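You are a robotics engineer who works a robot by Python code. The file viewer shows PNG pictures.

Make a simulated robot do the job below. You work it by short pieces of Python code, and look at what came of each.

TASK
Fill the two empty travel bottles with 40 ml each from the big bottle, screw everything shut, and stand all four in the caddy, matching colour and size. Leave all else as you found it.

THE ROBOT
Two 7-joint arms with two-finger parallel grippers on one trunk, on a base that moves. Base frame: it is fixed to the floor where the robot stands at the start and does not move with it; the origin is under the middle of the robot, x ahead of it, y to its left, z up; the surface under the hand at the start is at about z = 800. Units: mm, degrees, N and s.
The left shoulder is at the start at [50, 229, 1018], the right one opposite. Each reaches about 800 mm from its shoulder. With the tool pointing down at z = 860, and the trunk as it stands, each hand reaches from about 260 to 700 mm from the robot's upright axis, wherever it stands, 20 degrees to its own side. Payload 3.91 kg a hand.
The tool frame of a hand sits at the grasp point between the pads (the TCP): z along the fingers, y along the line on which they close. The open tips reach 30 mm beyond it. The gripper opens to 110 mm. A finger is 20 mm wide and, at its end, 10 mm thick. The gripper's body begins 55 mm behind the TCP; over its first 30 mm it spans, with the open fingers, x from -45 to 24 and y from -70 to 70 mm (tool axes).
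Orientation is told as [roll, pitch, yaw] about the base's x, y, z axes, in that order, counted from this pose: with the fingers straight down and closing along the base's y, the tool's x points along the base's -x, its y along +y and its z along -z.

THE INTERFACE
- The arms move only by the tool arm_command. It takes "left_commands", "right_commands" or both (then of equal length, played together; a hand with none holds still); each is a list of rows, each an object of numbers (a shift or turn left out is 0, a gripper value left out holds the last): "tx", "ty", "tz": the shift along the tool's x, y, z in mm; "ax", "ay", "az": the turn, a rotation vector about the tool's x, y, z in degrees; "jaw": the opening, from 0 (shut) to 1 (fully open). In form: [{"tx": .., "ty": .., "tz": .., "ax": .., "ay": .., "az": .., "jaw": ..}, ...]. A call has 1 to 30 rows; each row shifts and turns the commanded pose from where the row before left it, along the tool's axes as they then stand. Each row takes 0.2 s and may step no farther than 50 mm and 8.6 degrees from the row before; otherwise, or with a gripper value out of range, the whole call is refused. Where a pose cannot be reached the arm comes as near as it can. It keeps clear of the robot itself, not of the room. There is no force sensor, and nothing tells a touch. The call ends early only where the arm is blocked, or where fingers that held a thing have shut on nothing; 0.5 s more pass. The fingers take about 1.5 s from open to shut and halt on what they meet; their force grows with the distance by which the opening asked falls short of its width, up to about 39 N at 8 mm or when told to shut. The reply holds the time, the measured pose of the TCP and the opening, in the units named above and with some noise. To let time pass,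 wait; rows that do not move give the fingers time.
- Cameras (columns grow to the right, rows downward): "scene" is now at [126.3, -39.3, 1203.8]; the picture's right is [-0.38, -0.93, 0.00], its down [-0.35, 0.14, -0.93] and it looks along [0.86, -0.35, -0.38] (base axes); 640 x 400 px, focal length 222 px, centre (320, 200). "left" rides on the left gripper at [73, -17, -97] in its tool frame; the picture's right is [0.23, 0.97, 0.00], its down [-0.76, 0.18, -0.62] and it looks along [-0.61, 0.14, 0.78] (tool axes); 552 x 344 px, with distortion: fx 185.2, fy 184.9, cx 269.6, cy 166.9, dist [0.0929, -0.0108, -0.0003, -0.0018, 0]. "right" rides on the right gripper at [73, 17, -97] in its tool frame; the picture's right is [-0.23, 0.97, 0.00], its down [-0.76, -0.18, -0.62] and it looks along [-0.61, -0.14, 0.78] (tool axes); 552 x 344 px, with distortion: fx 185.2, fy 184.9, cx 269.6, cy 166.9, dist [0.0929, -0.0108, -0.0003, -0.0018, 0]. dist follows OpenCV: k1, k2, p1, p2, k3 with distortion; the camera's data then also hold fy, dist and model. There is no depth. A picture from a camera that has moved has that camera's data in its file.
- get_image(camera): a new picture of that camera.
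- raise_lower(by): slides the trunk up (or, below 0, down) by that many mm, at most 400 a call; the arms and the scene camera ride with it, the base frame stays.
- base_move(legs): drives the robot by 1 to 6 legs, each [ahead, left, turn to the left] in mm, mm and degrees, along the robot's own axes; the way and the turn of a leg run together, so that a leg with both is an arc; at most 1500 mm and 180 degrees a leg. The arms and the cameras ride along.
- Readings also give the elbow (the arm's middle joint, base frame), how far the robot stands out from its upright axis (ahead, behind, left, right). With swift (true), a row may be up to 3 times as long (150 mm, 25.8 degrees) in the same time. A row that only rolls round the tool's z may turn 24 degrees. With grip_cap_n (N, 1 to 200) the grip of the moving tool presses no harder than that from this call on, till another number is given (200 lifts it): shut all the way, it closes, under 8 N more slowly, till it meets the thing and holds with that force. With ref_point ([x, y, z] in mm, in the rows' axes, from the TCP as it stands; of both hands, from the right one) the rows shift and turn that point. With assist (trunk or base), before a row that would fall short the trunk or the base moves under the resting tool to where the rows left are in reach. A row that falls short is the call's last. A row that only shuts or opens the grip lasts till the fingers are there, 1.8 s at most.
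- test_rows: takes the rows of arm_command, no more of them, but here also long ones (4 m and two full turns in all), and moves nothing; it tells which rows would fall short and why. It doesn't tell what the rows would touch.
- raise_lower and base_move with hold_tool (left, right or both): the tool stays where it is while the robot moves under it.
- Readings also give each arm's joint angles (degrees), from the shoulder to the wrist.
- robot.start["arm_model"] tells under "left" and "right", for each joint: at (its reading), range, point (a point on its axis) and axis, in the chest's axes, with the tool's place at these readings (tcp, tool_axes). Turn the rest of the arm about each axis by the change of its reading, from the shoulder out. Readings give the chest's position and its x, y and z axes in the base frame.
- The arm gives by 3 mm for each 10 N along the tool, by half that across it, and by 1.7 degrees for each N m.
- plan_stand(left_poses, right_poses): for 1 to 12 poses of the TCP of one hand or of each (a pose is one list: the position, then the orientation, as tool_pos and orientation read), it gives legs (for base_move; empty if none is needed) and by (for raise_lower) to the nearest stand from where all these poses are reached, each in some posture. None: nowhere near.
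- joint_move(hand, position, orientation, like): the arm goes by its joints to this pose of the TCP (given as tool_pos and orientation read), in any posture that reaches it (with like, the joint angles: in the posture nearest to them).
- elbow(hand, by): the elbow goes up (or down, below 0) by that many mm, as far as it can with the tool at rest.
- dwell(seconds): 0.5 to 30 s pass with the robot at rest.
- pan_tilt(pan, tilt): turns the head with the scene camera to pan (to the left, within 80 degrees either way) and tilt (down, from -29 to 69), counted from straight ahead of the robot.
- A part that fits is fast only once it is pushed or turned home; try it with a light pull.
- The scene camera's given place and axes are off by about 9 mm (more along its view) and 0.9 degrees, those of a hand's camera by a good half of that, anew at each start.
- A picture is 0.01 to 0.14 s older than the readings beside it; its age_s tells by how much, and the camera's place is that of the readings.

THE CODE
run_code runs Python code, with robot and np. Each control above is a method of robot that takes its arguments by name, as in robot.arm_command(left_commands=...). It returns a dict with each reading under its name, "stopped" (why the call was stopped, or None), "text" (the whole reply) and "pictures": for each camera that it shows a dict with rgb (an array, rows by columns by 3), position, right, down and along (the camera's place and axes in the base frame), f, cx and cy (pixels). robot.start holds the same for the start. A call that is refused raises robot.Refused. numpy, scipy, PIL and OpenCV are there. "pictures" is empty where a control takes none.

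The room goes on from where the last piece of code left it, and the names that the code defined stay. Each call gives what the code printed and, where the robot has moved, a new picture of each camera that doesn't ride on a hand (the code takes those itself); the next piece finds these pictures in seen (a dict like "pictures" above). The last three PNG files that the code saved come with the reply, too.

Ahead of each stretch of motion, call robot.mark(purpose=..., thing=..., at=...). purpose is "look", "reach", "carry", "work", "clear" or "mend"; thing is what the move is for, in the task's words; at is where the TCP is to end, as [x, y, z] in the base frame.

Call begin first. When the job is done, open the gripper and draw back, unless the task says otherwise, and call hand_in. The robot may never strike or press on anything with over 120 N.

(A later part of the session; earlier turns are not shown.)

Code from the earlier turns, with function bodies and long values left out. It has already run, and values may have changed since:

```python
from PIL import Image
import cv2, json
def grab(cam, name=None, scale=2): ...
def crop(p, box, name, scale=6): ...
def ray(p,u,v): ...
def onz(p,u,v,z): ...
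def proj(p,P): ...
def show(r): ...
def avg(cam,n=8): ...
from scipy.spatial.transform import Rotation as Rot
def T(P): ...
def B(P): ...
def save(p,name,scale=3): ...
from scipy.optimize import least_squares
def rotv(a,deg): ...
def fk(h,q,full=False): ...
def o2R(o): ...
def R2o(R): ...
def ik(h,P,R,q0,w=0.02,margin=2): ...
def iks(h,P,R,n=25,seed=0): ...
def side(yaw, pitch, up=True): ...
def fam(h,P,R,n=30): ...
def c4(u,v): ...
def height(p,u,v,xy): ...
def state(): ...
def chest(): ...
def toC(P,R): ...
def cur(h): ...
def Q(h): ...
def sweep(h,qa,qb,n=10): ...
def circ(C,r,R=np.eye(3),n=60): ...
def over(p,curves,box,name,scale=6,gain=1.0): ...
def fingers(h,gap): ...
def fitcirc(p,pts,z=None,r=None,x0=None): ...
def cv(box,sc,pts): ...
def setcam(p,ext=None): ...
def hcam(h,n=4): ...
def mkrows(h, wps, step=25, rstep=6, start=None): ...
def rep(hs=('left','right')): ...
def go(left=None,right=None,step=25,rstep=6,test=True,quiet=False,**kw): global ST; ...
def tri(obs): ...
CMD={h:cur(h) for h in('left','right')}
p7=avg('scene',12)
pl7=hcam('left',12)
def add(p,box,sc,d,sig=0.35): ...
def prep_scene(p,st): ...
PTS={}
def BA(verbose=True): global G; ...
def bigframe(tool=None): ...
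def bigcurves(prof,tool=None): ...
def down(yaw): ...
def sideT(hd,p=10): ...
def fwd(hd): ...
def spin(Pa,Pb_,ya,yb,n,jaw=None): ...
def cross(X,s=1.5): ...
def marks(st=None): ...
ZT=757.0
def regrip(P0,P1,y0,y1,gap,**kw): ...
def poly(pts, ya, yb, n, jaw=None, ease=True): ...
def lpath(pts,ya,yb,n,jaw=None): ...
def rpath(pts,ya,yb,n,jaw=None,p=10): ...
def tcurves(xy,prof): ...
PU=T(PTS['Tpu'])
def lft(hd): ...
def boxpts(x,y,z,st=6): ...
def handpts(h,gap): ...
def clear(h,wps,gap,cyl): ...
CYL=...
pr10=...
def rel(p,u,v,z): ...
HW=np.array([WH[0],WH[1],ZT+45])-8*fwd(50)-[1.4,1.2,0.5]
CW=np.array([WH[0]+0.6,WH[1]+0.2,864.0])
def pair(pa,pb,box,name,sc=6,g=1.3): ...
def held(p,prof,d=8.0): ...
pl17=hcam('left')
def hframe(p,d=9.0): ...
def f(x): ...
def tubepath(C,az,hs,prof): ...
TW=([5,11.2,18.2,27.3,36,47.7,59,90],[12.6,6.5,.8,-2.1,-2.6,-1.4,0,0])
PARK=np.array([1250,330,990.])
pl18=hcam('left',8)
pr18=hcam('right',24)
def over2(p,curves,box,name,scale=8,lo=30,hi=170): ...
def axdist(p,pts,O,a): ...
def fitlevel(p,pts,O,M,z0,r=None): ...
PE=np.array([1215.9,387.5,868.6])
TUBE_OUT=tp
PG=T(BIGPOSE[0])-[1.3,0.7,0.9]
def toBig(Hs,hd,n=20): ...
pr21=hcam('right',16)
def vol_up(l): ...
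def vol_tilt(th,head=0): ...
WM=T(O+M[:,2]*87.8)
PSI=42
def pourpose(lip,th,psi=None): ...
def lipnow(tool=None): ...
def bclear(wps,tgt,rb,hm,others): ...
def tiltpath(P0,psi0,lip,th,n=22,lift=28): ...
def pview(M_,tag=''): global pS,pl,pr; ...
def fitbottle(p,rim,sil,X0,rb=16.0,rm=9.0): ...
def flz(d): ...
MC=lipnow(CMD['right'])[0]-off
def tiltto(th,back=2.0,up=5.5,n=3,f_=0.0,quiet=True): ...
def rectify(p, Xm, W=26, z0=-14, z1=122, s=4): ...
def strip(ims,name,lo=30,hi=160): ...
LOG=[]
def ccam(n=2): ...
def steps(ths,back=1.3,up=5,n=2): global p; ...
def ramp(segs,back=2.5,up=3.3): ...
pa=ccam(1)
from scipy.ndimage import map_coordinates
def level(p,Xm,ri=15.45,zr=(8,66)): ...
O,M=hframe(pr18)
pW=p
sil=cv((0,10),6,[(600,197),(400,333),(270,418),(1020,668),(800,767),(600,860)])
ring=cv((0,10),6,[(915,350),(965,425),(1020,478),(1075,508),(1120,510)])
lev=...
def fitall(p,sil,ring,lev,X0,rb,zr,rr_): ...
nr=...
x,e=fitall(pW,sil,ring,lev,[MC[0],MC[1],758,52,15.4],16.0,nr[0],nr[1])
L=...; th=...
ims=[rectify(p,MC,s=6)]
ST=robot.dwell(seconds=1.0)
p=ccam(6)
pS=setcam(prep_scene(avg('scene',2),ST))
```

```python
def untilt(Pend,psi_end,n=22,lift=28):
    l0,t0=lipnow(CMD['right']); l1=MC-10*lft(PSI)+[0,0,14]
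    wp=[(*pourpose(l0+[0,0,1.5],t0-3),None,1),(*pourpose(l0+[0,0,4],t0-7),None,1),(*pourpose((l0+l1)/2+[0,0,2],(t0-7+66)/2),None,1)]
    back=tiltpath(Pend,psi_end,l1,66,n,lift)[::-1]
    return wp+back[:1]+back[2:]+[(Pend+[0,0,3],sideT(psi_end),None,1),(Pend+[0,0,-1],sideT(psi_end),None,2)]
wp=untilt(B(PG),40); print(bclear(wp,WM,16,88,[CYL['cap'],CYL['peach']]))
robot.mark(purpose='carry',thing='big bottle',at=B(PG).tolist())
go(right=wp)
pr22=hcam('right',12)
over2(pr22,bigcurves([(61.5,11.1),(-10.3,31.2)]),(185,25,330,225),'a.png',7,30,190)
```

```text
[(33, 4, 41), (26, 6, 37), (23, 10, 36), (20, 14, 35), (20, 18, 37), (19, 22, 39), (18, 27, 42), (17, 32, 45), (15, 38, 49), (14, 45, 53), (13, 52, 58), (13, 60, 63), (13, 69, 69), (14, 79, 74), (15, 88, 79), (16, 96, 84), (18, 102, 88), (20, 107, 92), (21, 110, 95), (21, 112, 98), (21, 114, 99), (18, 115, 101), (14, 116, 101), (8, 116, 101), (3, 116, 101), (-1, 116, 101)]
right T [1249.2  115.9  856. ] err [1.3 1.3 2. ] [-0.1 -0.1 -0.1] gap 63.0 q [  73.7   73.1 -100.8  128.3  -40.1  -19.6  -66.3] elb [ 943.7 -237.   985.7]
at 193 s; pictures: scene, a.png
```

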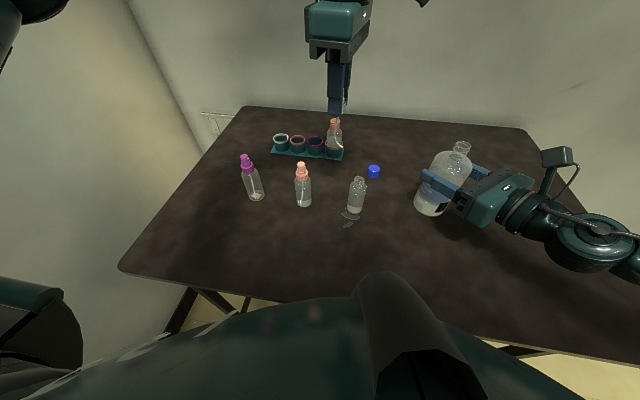

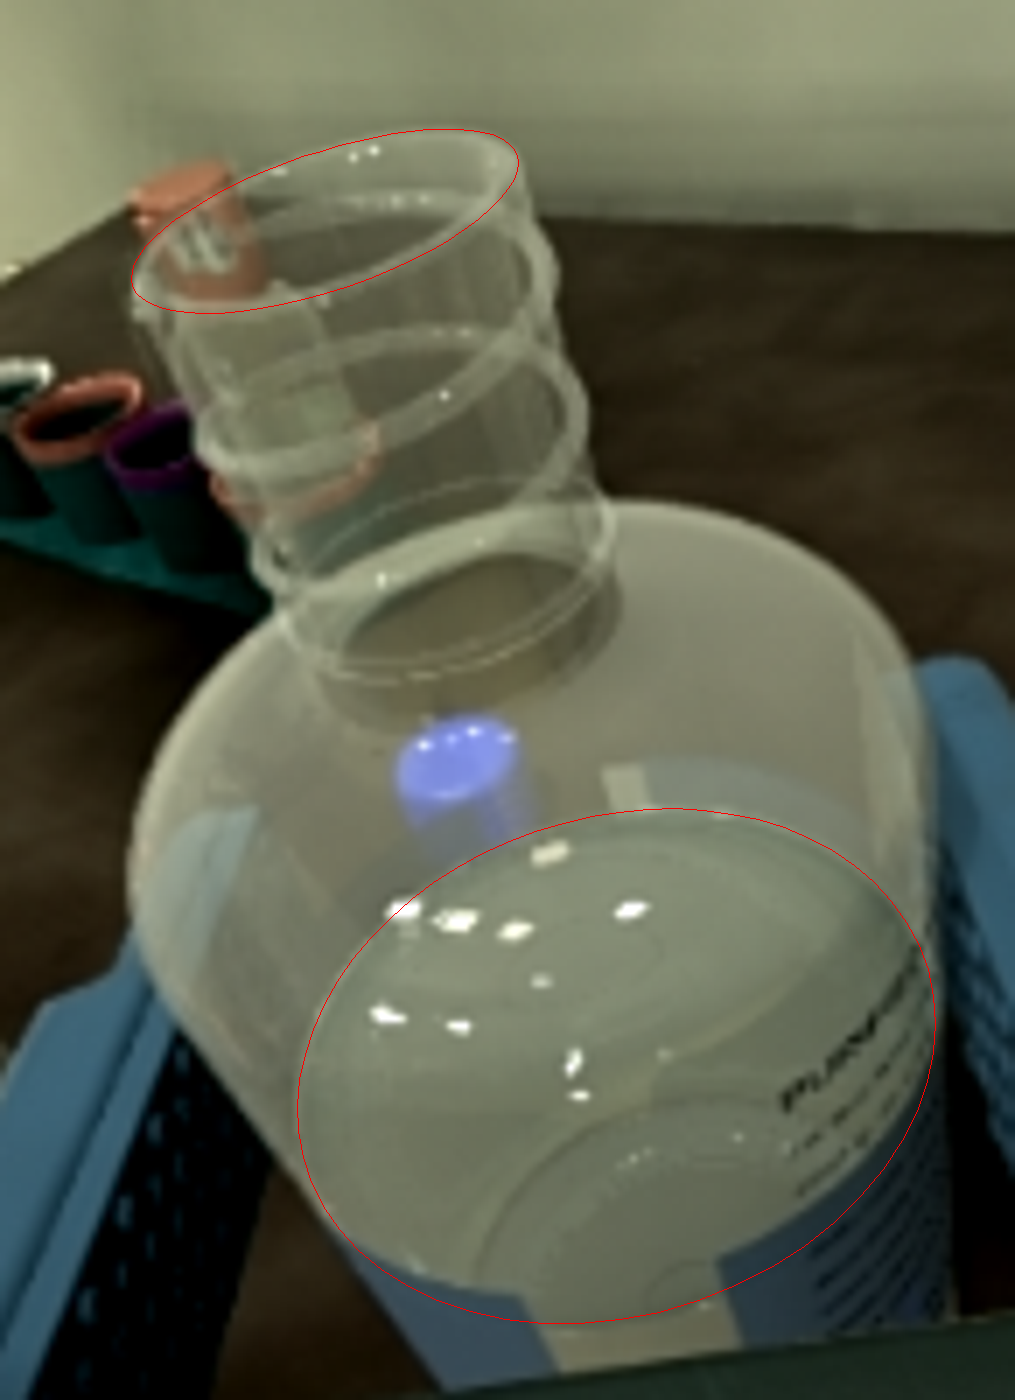

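```python
def bigprof(p,a,half,zs):
    O,M=bigframe(p['tool']); t=np.radians(a+np.linspace(-half,half,31))
    P=np.stack([np.broadcast_to(31.2*np.cos(t),(len(zs),31)),np.broadcast_to(31.2*np.sin(t),(len(zs),31)),np.broadcast_to(zs[:,None],(len(zs),31))],-1).reshape(-1,3)@M.T+O
    uv=proj(p,P)-0.5; im=p['rgbf']; c_=(im[...,1]+im[...,2])/2-im[...,0]
    return map_coordinates(c_,[uv[:,1],uv[:,0]],order=1).reshape(len(zs),31).mean(1)
def unwrap(p,z0):
    O,M=bigframe(p['tool']); t,z=np.meshgrid(np.radians(np.arange(-70,230,0.25)),np.arange(z0+8,z0-8,-0.05))
    P=np.stack([31.2*np.cos(t),31.2*np.sin(t),z],-1).reshape(-1,3)@M.T+O
    uv=(proj(p,P)-0.5).reshape(*t.shape,2).astype(np.float32); im=cv2.remap(p['rgbf'].astype(np.float32),uv[...,0],uv[...,1],cv2.INTER_CUBIC)
    im[160,::12]=(255,0,0); im[160,1::12]=(255,0,0); return im
strip([np.vstack([unwrap(pr21,3),unwrap(pr22,-10.3)])],'b.png',60,150)
```

```text
at 193 s; pictures: b.png
```

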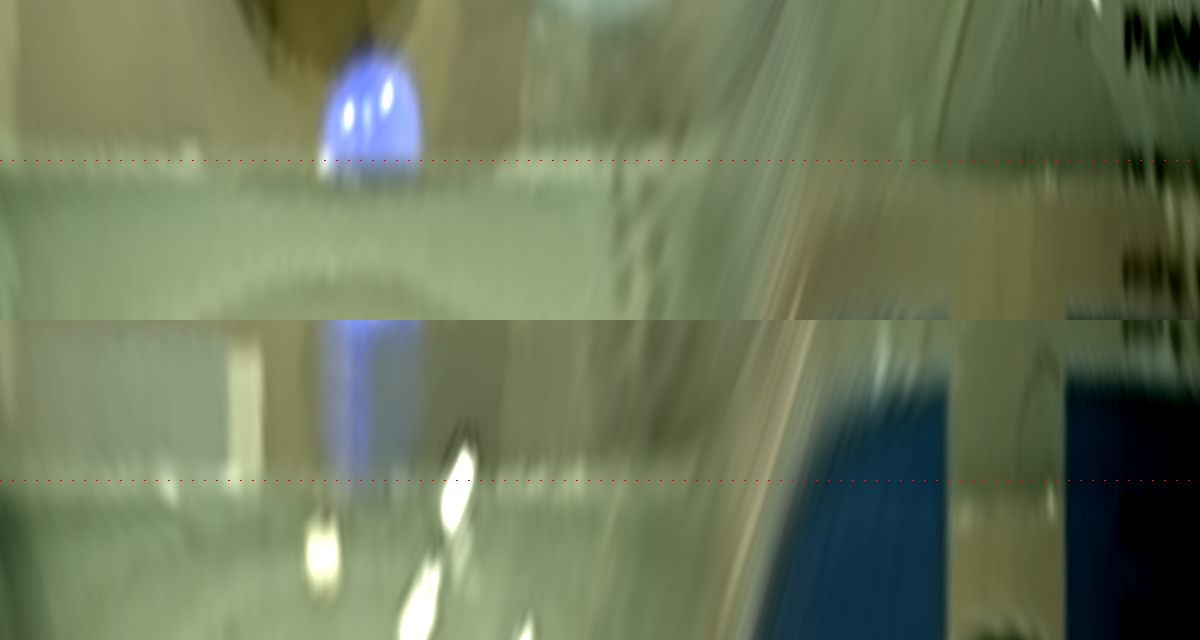

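```python
P0=T(CMD['right'][0])
robot.mark(purpose='clear',thing='big bottle',at=B(P0-70*fwd(40)).tolist())
go(right=[(B(P0),None,84,1)],quiet=True)
rp=rpath([P0,P0-85*fwd(40)+[0,0,-25],P0-75*fwd(40)+110*lft(40)+[0,0,-42],HW-72*fwd(50)+[0,0,5],HW-35*fwd(50)+[0,0,2],HW],40,40,21)
rp=[(w[0],sideT(np.interp(i,[3,12],[40,50])),56 if i>10 else None,1) for i,w in enumerate(rp)]
cr=clear('right',rp,84,CYL); print(cr)
robot.mark(purpose='reach',thing='white travel bottle',at=B(HW).tolist())
if min(cr.values())>=6 and go(right=rp,left=[(B(PARK),None,None,13),(B(TUBE_OUT[-1]+[0,0,3]),None,None,8)]):
    pr23=hcam('right',4)
    go(right=[(B(HW),None,0,1)])
    pr24=hcam('right',8); pl24=hcam('left',4)
    over(pr24,held(pr24,[(87.8,9),(54.6,15.7)],9),(130,0,400,240),'a.png',5,1.3); pair(pl18,pl24,(220,30,330,190),'b.png')
```

```text
{'big': 10, 'white': 11, 'peach': 54, 'purple': 162, 'flip': 138, 'cap': 69, 'table': 9}
left T [1215.9  289.   961.9] err [-0.3 -1.4  1.9] [0.3 0.  0.1] gap 22.3 q [112.   15.5 -93.3  91.3 111.2 -92.4 156. ] elb [1124.1  572.1 1133.6]
right T [1211.7  271.7  799.6] err [ 1.2  1.3 -1.9] [ 0.2  0.3 -0.2] gap 56.0 q [  66.9   45.8 -105.1  124.2  -37.1  -34.7  -76.7] elb [1048.9 -157.5  923.7]
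right T [1212.   271.7  799.9] err [ 1.5  1.3 -1.6] [ 0.2  0.4 -0.4] gap 31.7 q [  66.9   45.7 -105.1  124.2  -36.9  -34.7  -76.8] elb [1051.6 -154.2  924.7]
at 199 s; pictures: scene, a.png, b.png
```

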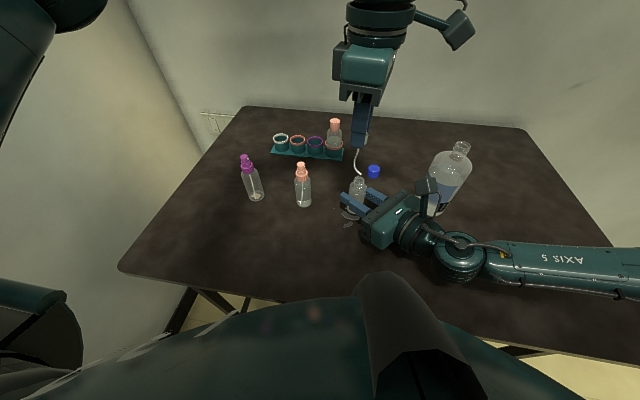

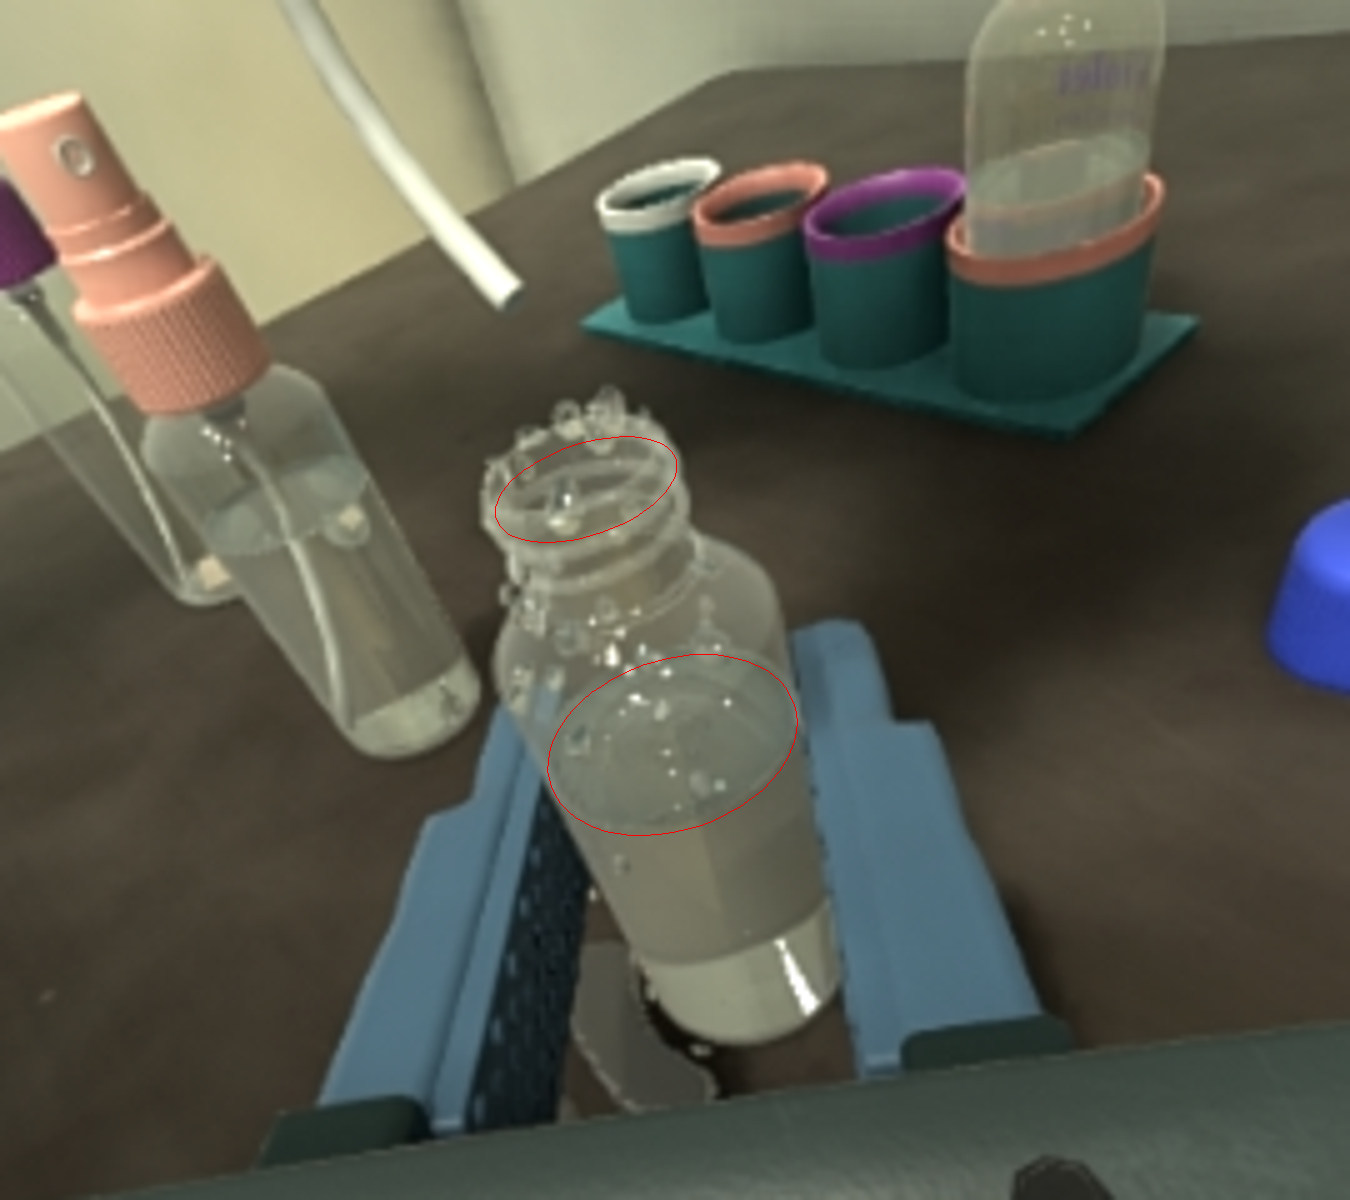

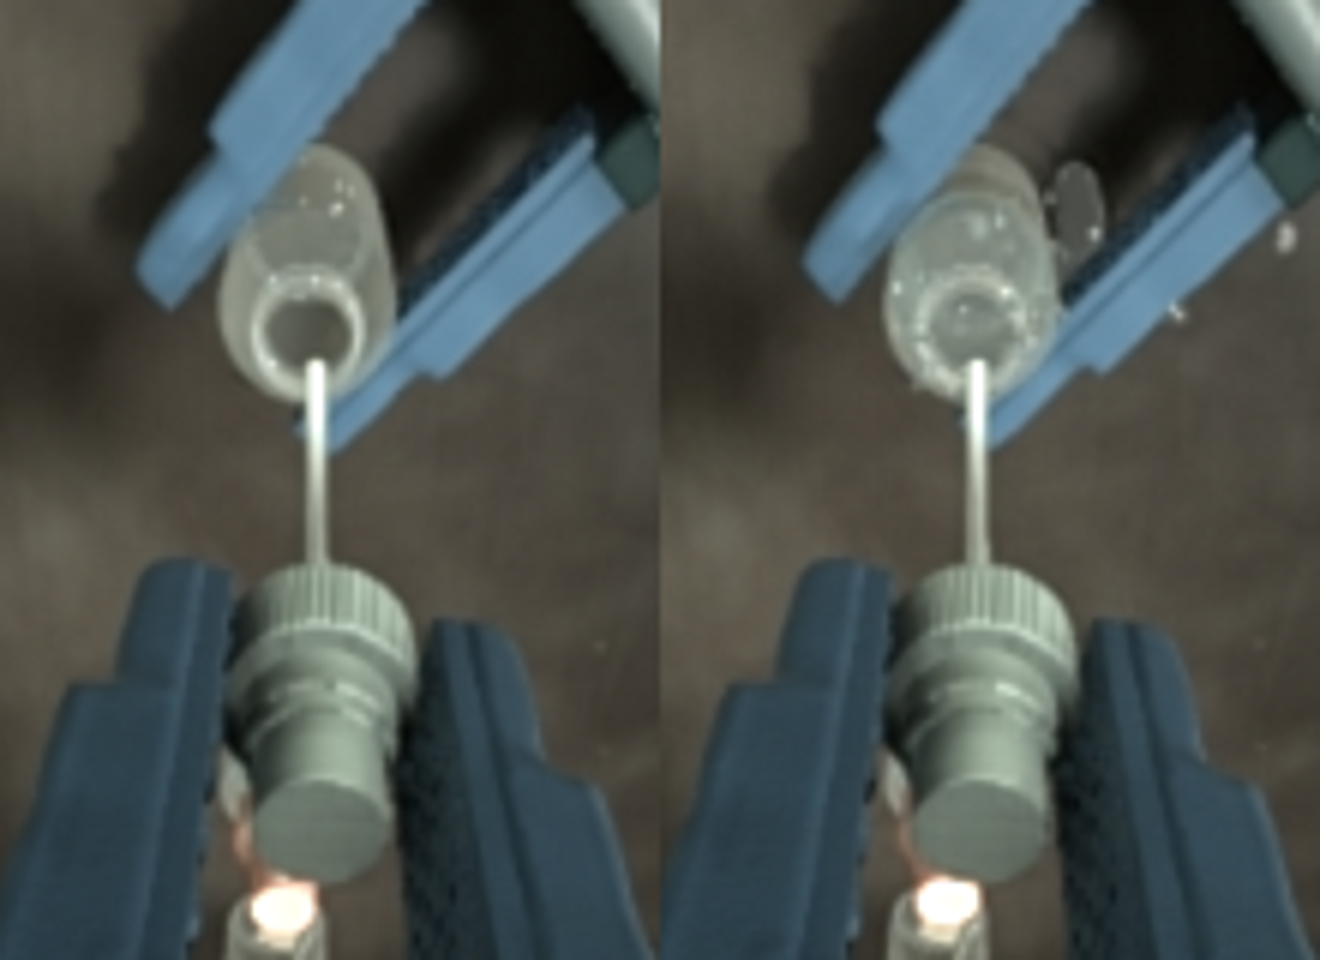

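```python
robot.mark(purpose='carry',thing='pump head of the white travel bottle',at=B(CW+[0,0,4]).tolist())
go(left=[(B(x),None,None,1) for x in tubepath(CW,276,[89,83,76,70,64,57,48,36,25,18,15],TW)])
pr25=hcam('right',4); pl25=hcam('left',4)
over(pr25,held(pr25,[(87.8+2.3,9),(75.8+2.3,9.8),(76.5+15+2.3,12)],9),(180,0,330,160),'a.png',7,1.3); pair(pl17,pl25,(220,70,330,190),'b.png')
```

```text
left T [1217.5  277.5  880.3] err [-0.1 -0.4  1.3] [0.2 0.1 0.3] gap 22.3 q [105.5  13.8 -99.1  93.9 104.7 -84.  158.6] elb [1139.3  566.  1096.4]
at 201 s; pictures: scene, a.png, b.png
```

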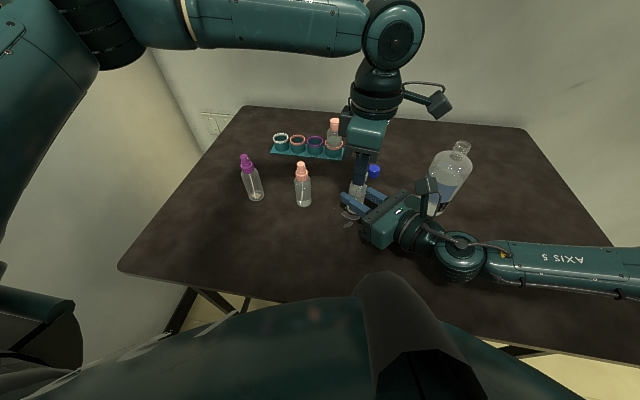

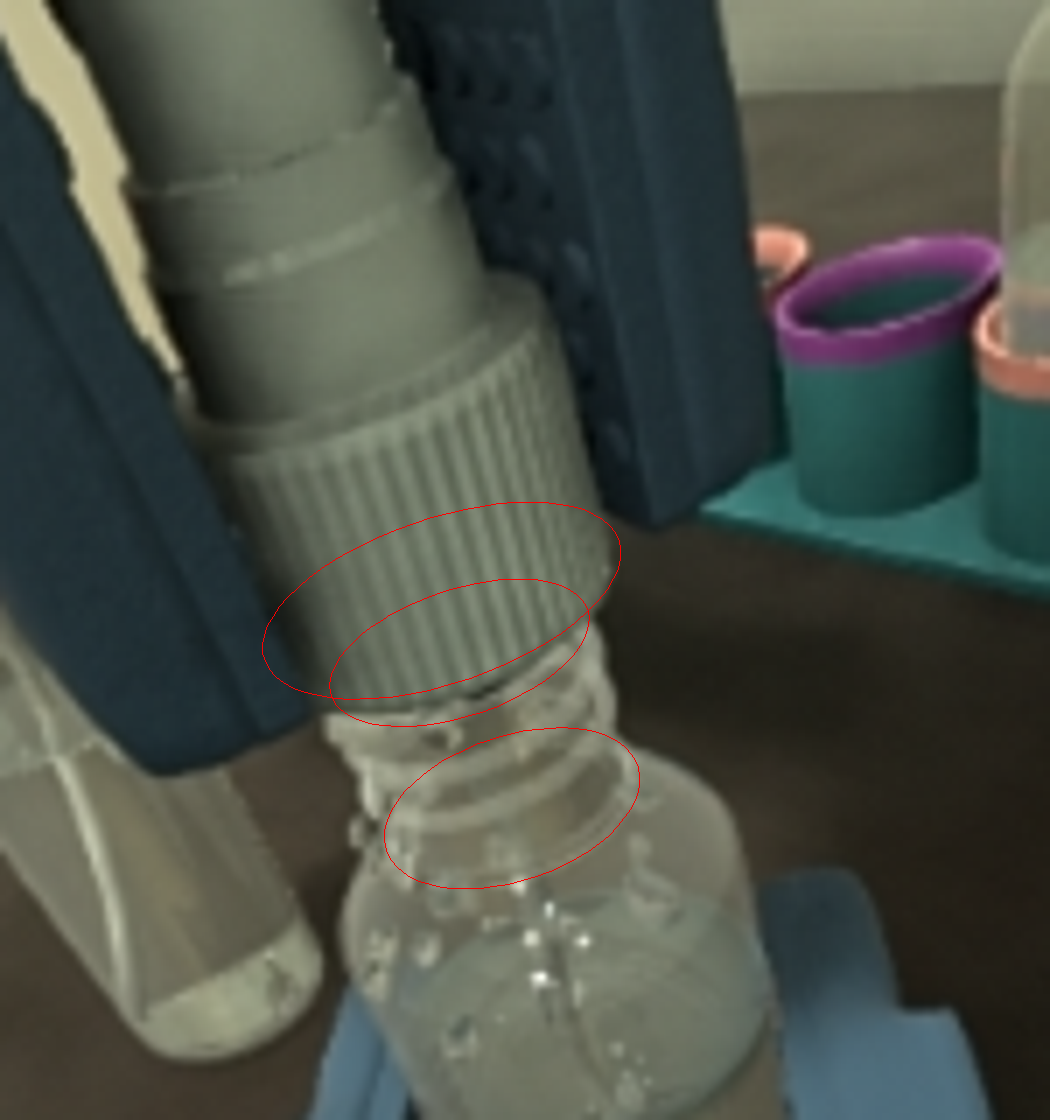

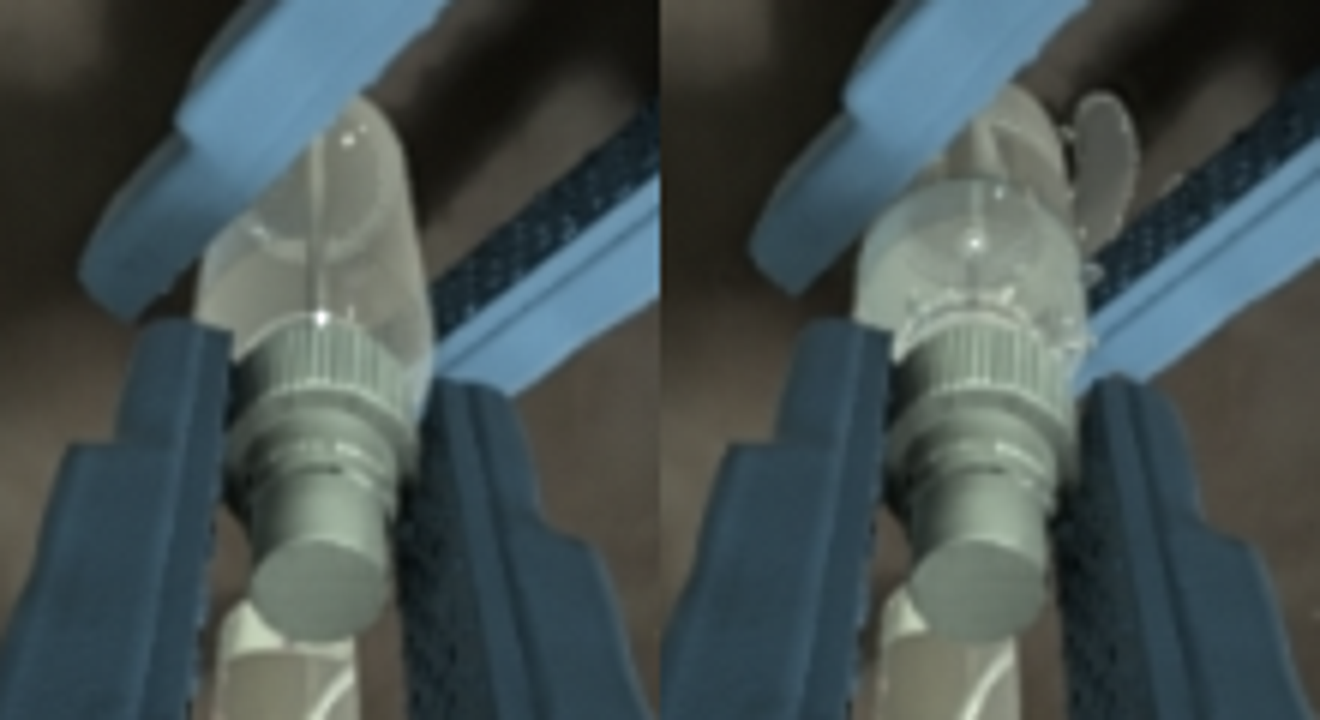

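```python
go(left=[(B(CW+[0,0,3.6]),None,None,4)]); pr26=hcam('right',4)
zs=cur('left')[0][2]
if zs<872:
    robot.mark(purpose='work',thing='pump head of the white travel bottle',at=B(CW).tolist())
    go(left=spin(CW+[0,0,3.6],CW+[0,0,3.2],80,20,4)+spin(CW+[0,0,3.2],CW+[0,0,1.4],20,-244,12)); rep(['right'])
pr27=hcam('right',4); pl27=hcam('left',4)
cu=lambda p:held(p,[(76.5+2.3+k,12) for k in(0,2,4)],9)
over(pr26,cu(pr26),(180,0,330,160),'a.png',6,1.3); over(pr27,cu(pr27),(180,0,330,160),'c.png',6,1.3); pair(pl25,pl27,(220,70,330,190),'b.png')
```

```text
left T [1216.7  278.   869.5] err [-0.9  0.1  1.9] [0.3 0.  0.3] gap 22.3 q [104.5  13.8 -99.8  94.2 103.6 -83.2 158.8] elb [1139.4  564.4 1091.7]
left T [1217.2  277.1  866.2] err [-0.4 -0.8  0.8] [ 0.3 -0.1  0.1] gap 22.3 q [  93.6   14.6  -87.5   94.5   93.7  -93.3 -163.6] elb [1143.7  569.8 1039.1]
right T [1211.5  271.5  799.9] err [ 1.   1.1 -1.6] [ 0.1  0.3 -0.3] gap 31.6 q [  67.1   45.8 -105.2  124.4  -36.9  -34.8  -77. ] elb [1046.2 -157.6  922.1]
at 206 s; pictures: scene, a.png, c.png, b.png
```

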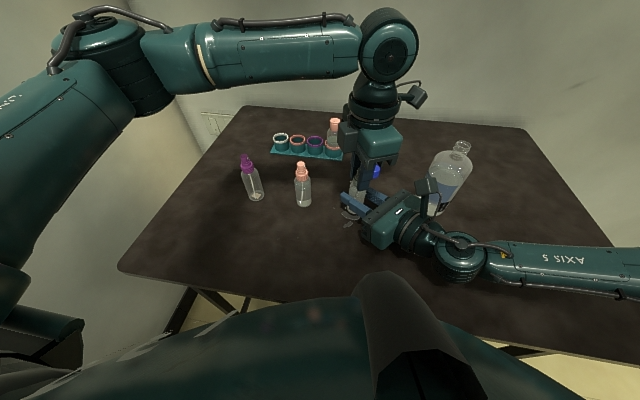

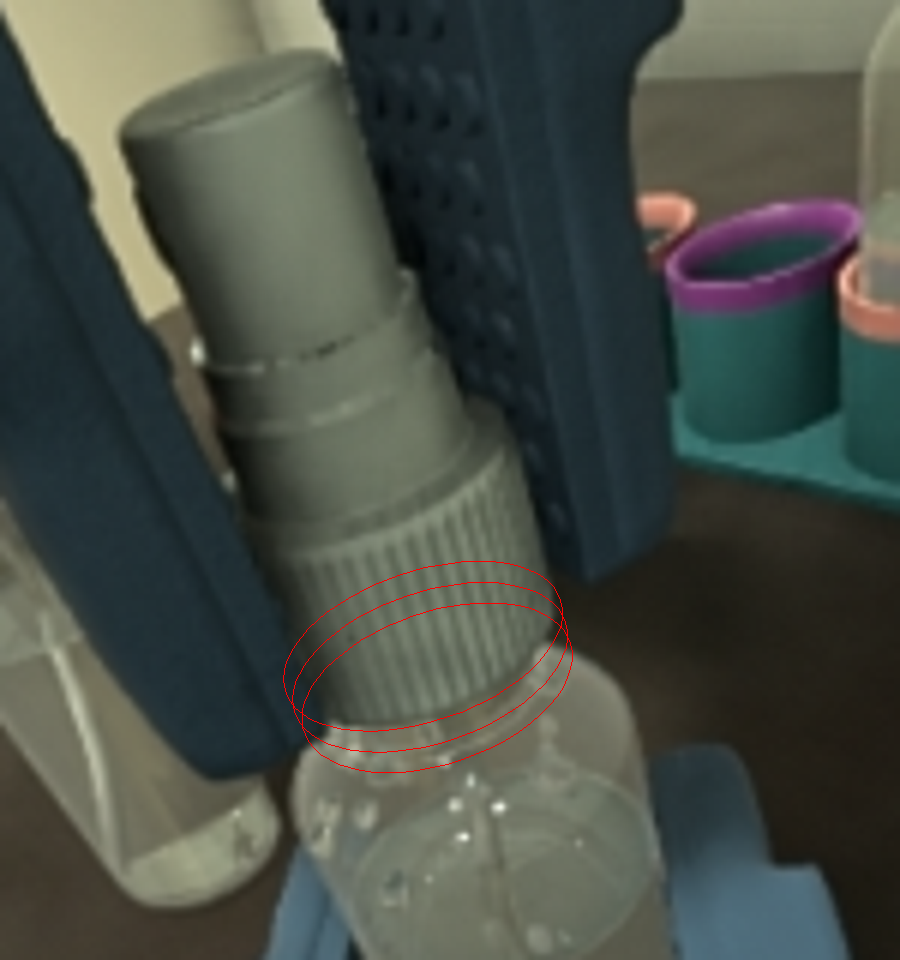

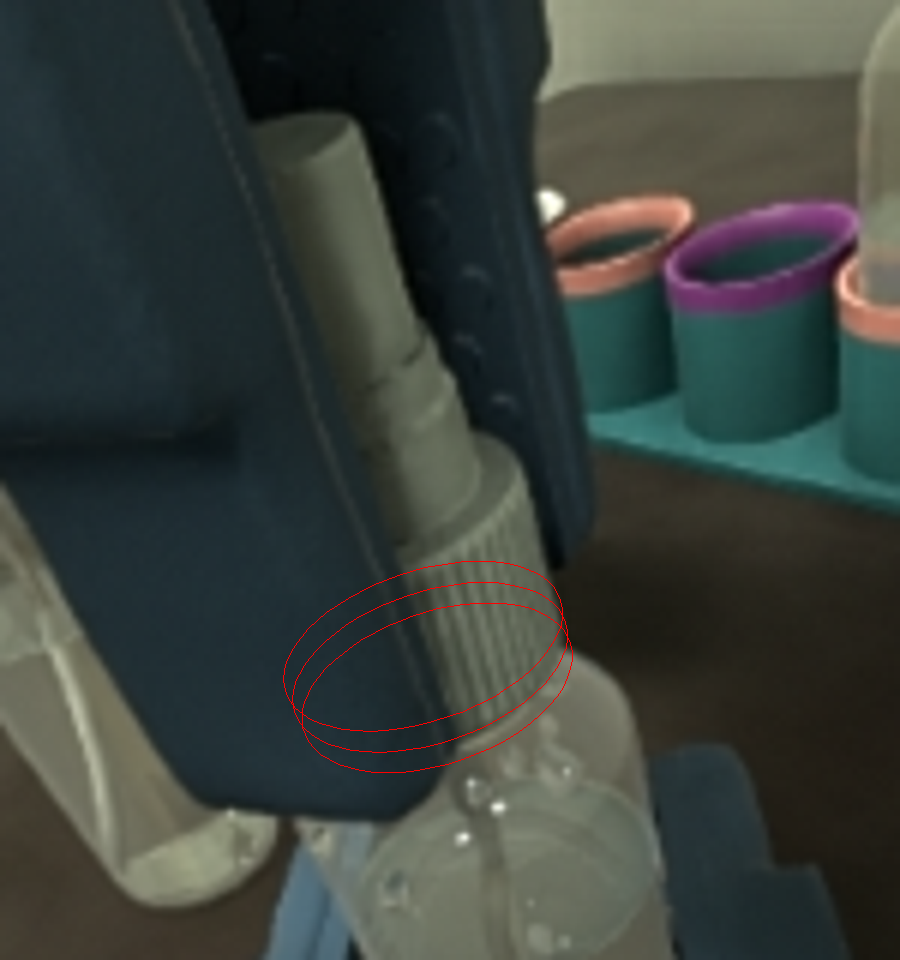

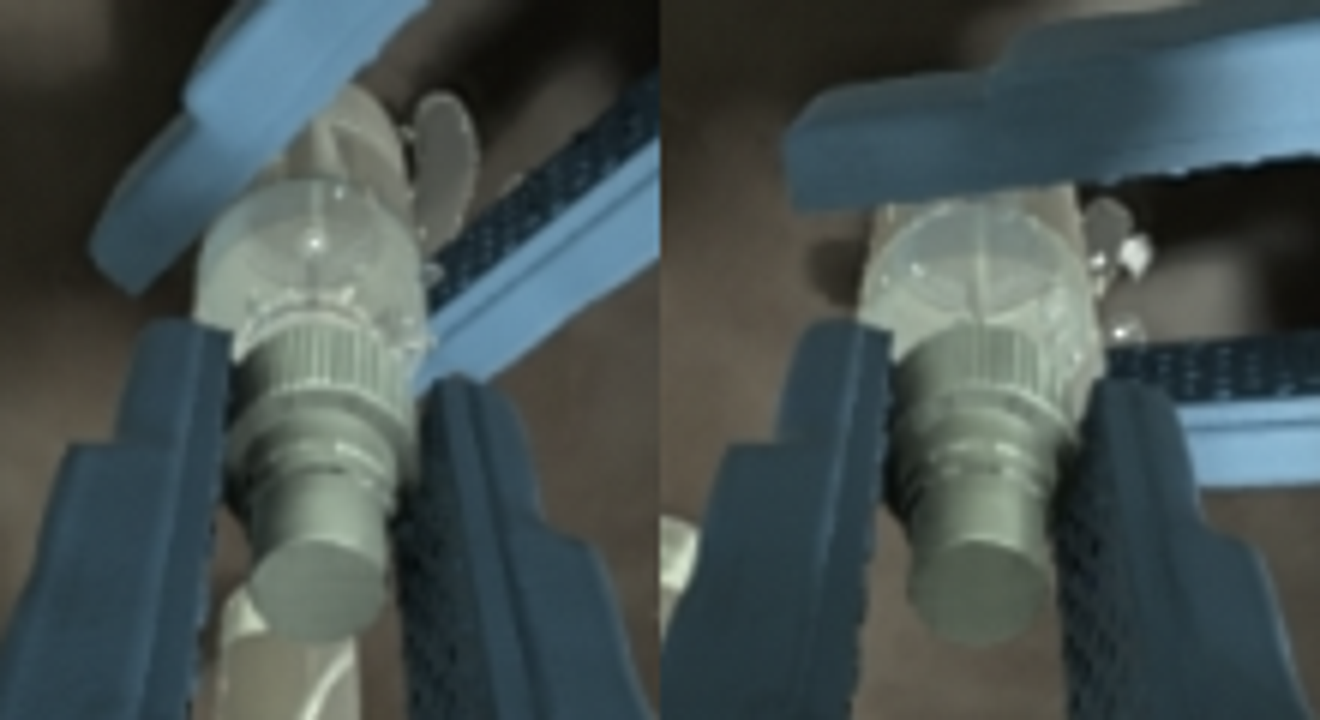

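```python
def lag(h): return Rot.from_matrix(cur(h)[1]@CMD[h][1].T).as_rotvec(degrees=True)[2]
regrip(CW+[0,0,1.4],CW+[0,0,1.9],-244,80,32)
pls=[hcam('left',3)]; prs=[hcam('right',3)]
Pp=CW+[0,0,0.2]
go(left=spin(CW+[0,0,1.9],Pp,80,-125,9),quiet=True); y=-125; print(y,lag('left'),lag('right'))
pls.append(hcam('left',3)); prs.append(hcam('right',3))
for y1 in (-160,-190):
    Pn=Pp-[0,0,0.2]; go(left=spin(Pp,Pn,y,y1,3),quiet=True); Pp=Pn; y=y1; print(y,lag('left'),lag('right'))
    pls.append(hcam('left',3)); prs.append(hcam('right',3))
    if lag('left')>0.8: break
def multi(ps_,box,name,sc=5,g=1.3):
    a=np.hstack([np.clip(p['rgbf'][box[1]:box[3],box[0]:box[2]]*g,0,255) for p in ps_]).astype(np.uint8)
    Image.fromarray(a).resize((a.shape[1]*sc,a.shape[0]*sc),Image.BICUBIC).save(name)
multi(pls,(238,80,308,185),'b.png',6,1.5); multi(prs,(200,10,305,215),'a.png',4)
```

```text
left T [1218.8  277.5  866.1] err [ 1.2 -0.4  0.2] [-0.1  0.   0.2] gap 22.3 q [103.1  14.1 -98.8  94.4 102.3 -83.6 159.2] elb [1140.4  567.  1086.4]
-125 0.5996497156775045 -0.5309822964805088
-160 0.9999989845981071 -1.013807958260979
at 215 s; pictures: scene, b.png, a.png
```

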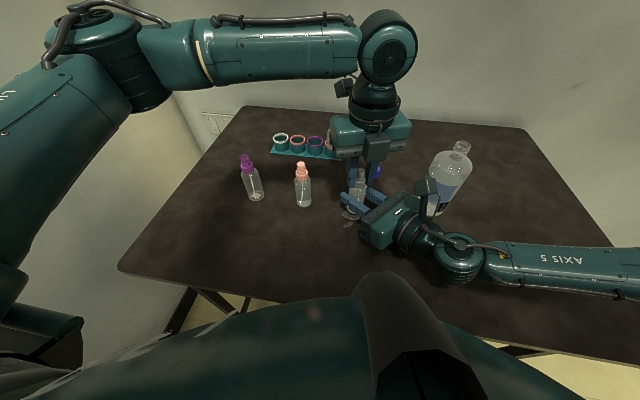

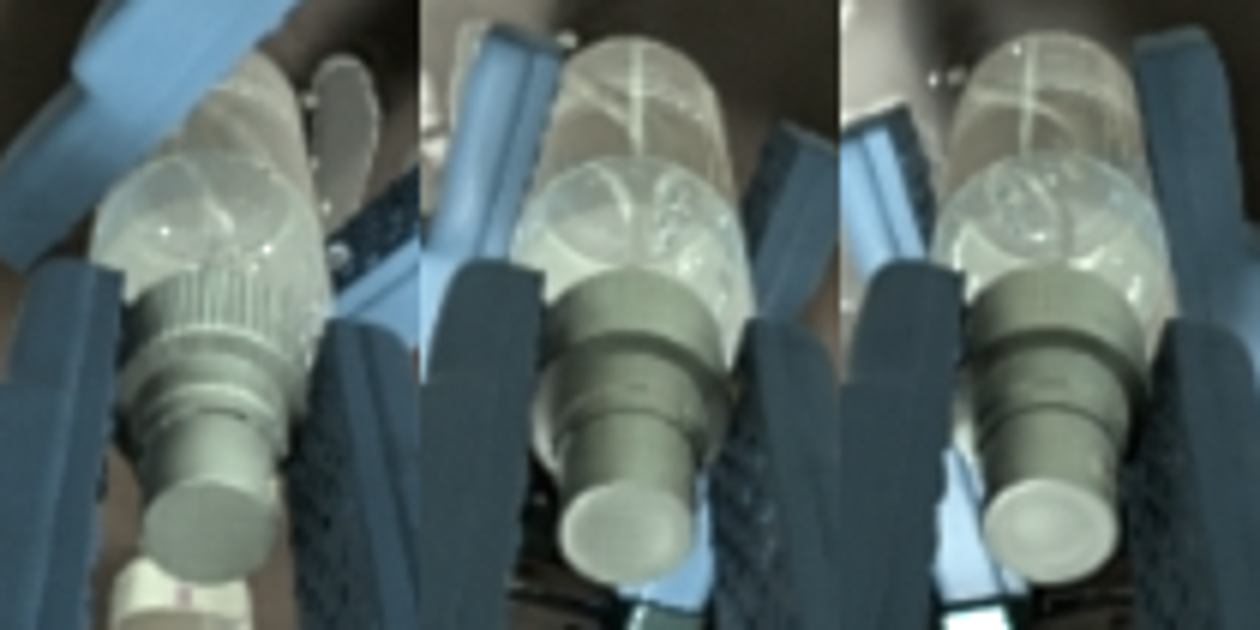

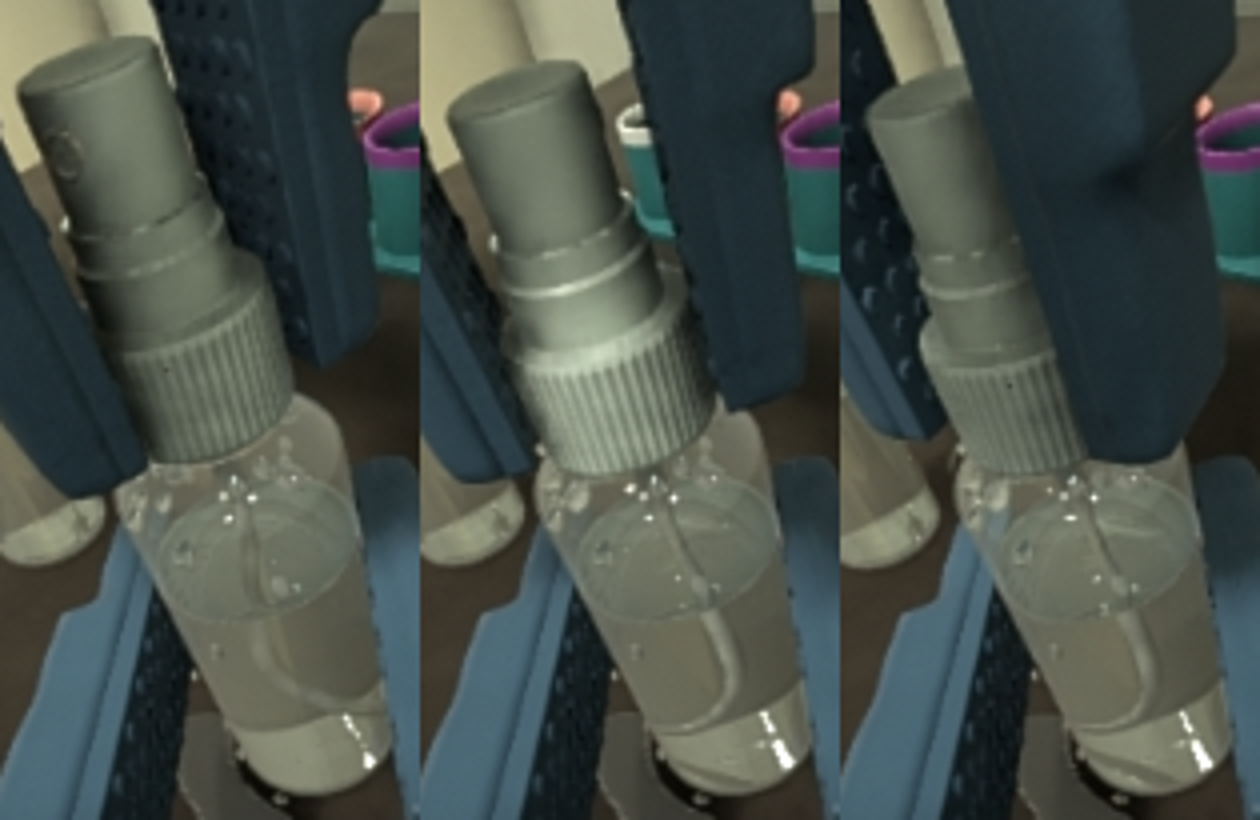

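```python
FL=T(PTS['Tcap'])
strip([rectify(pr10,[1217.3,278],s=7,z0=-8,z1=118,W=24),rectify(pr18,PE,s=7,z0=-8,z1=118,W=24),rectify(pr10,PU,s=7,z0=-8,z1=118,W=24),rectify(LOG[0][1],FL,s=7,z0=-8,z1=118,W=28),rectify(pr22,FL,s=7,z0=-8,z1=118,W=28),rectify(pr18,FL,s=7,z0=-8,z1=118,W=28)],'b.png',10,220)
RG={k:T(PTS[k]) for k in('Rwh','Rpe','Rpu')}; print(RG)
cu=[circ(B(X),r_) for X in RG.values() for r_ in(18,21)]
over(pl7,cu,(255,115,345,165),'a.png',16,1.3); over(pr18,cu,(240,20,340,90),'c.png',14,1.3)
```

```text
{'Rwh': array([1395. ,  490. ,  792.5]), 'Rpe': array([1396. ,  444. ,  792.1]), 'Rpu': array([1394.7,  396.9,  793.2])}
at 215 s; pictures: a.png, c.png
```

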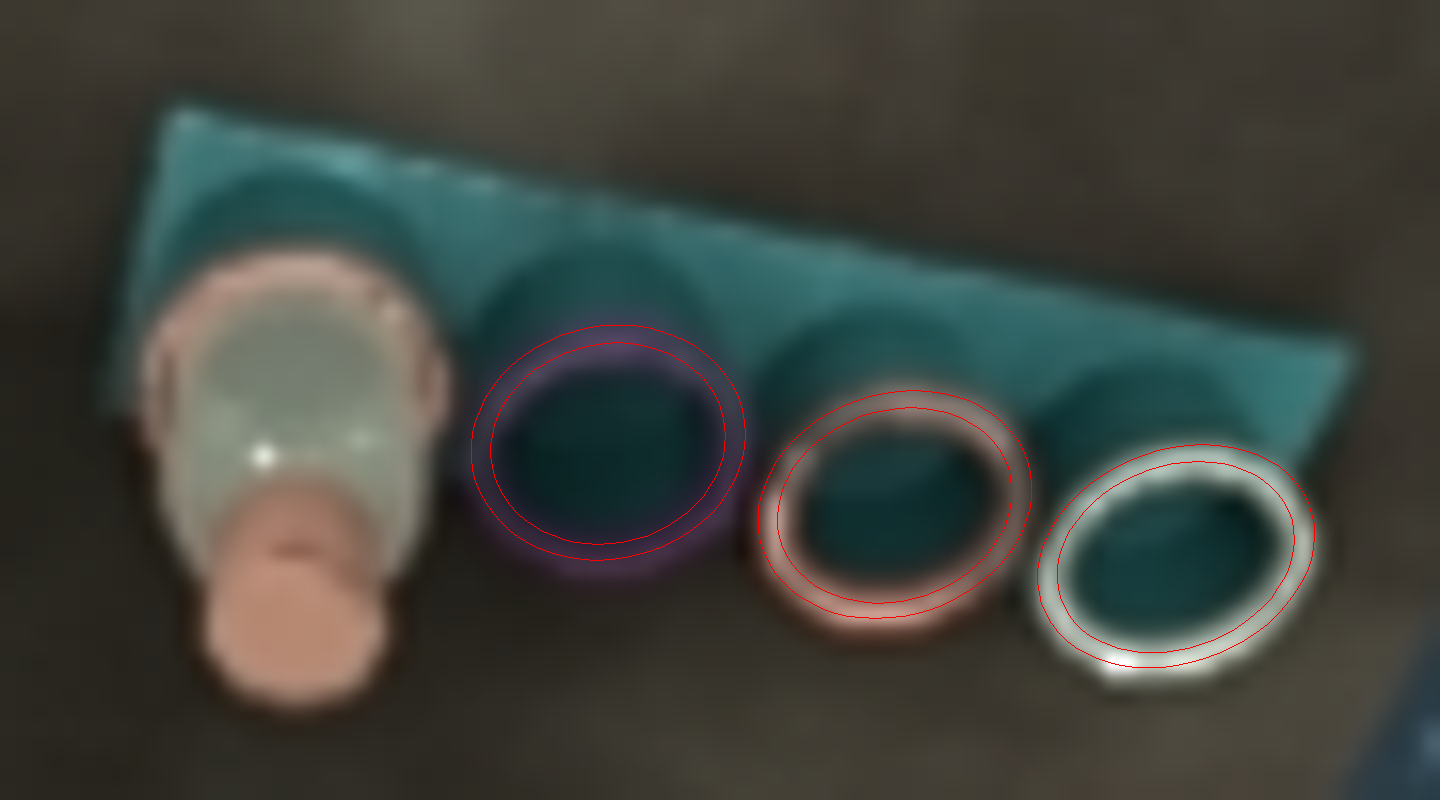

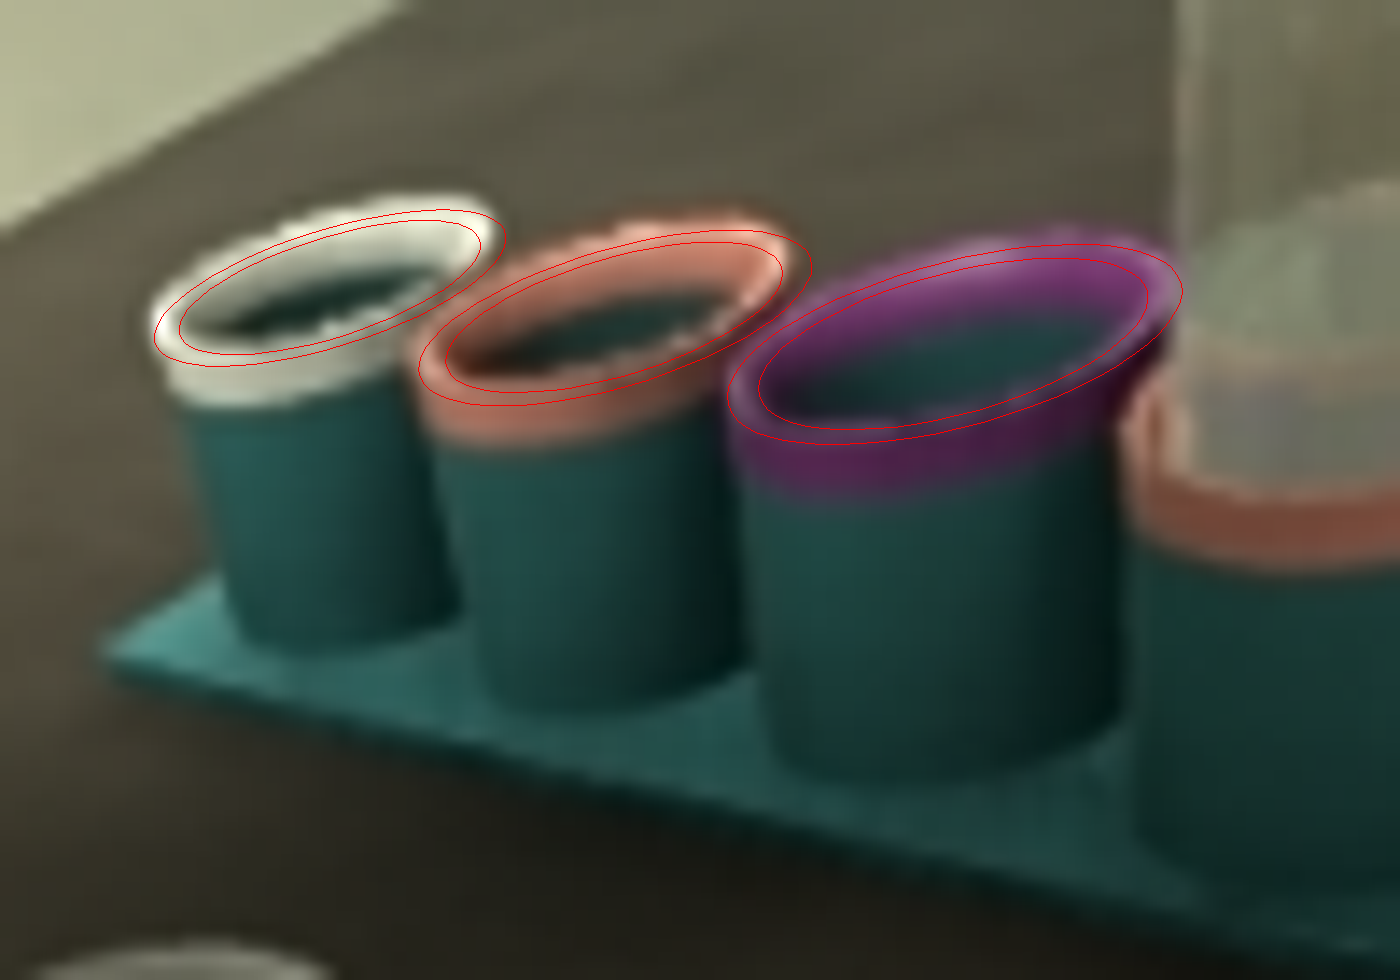

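```python
strip([rectify(pr10,[1217.3,278],s=6,z0=-8,z1=118,W=24),rectify(pr18,PE,s=6,z0=-8,z1=118,W=24),rectify(pr10,PU,s=6,z0=-8,z1=118,W=24),rectify(p7,FL,s=6,z0=-8,z1=118,W=28),rectify(pr22,FL,s=6,z0=-8,z1=118,W=28)],'d.png',10,220)
```

```text
at 215 s; pictures: d.png
```

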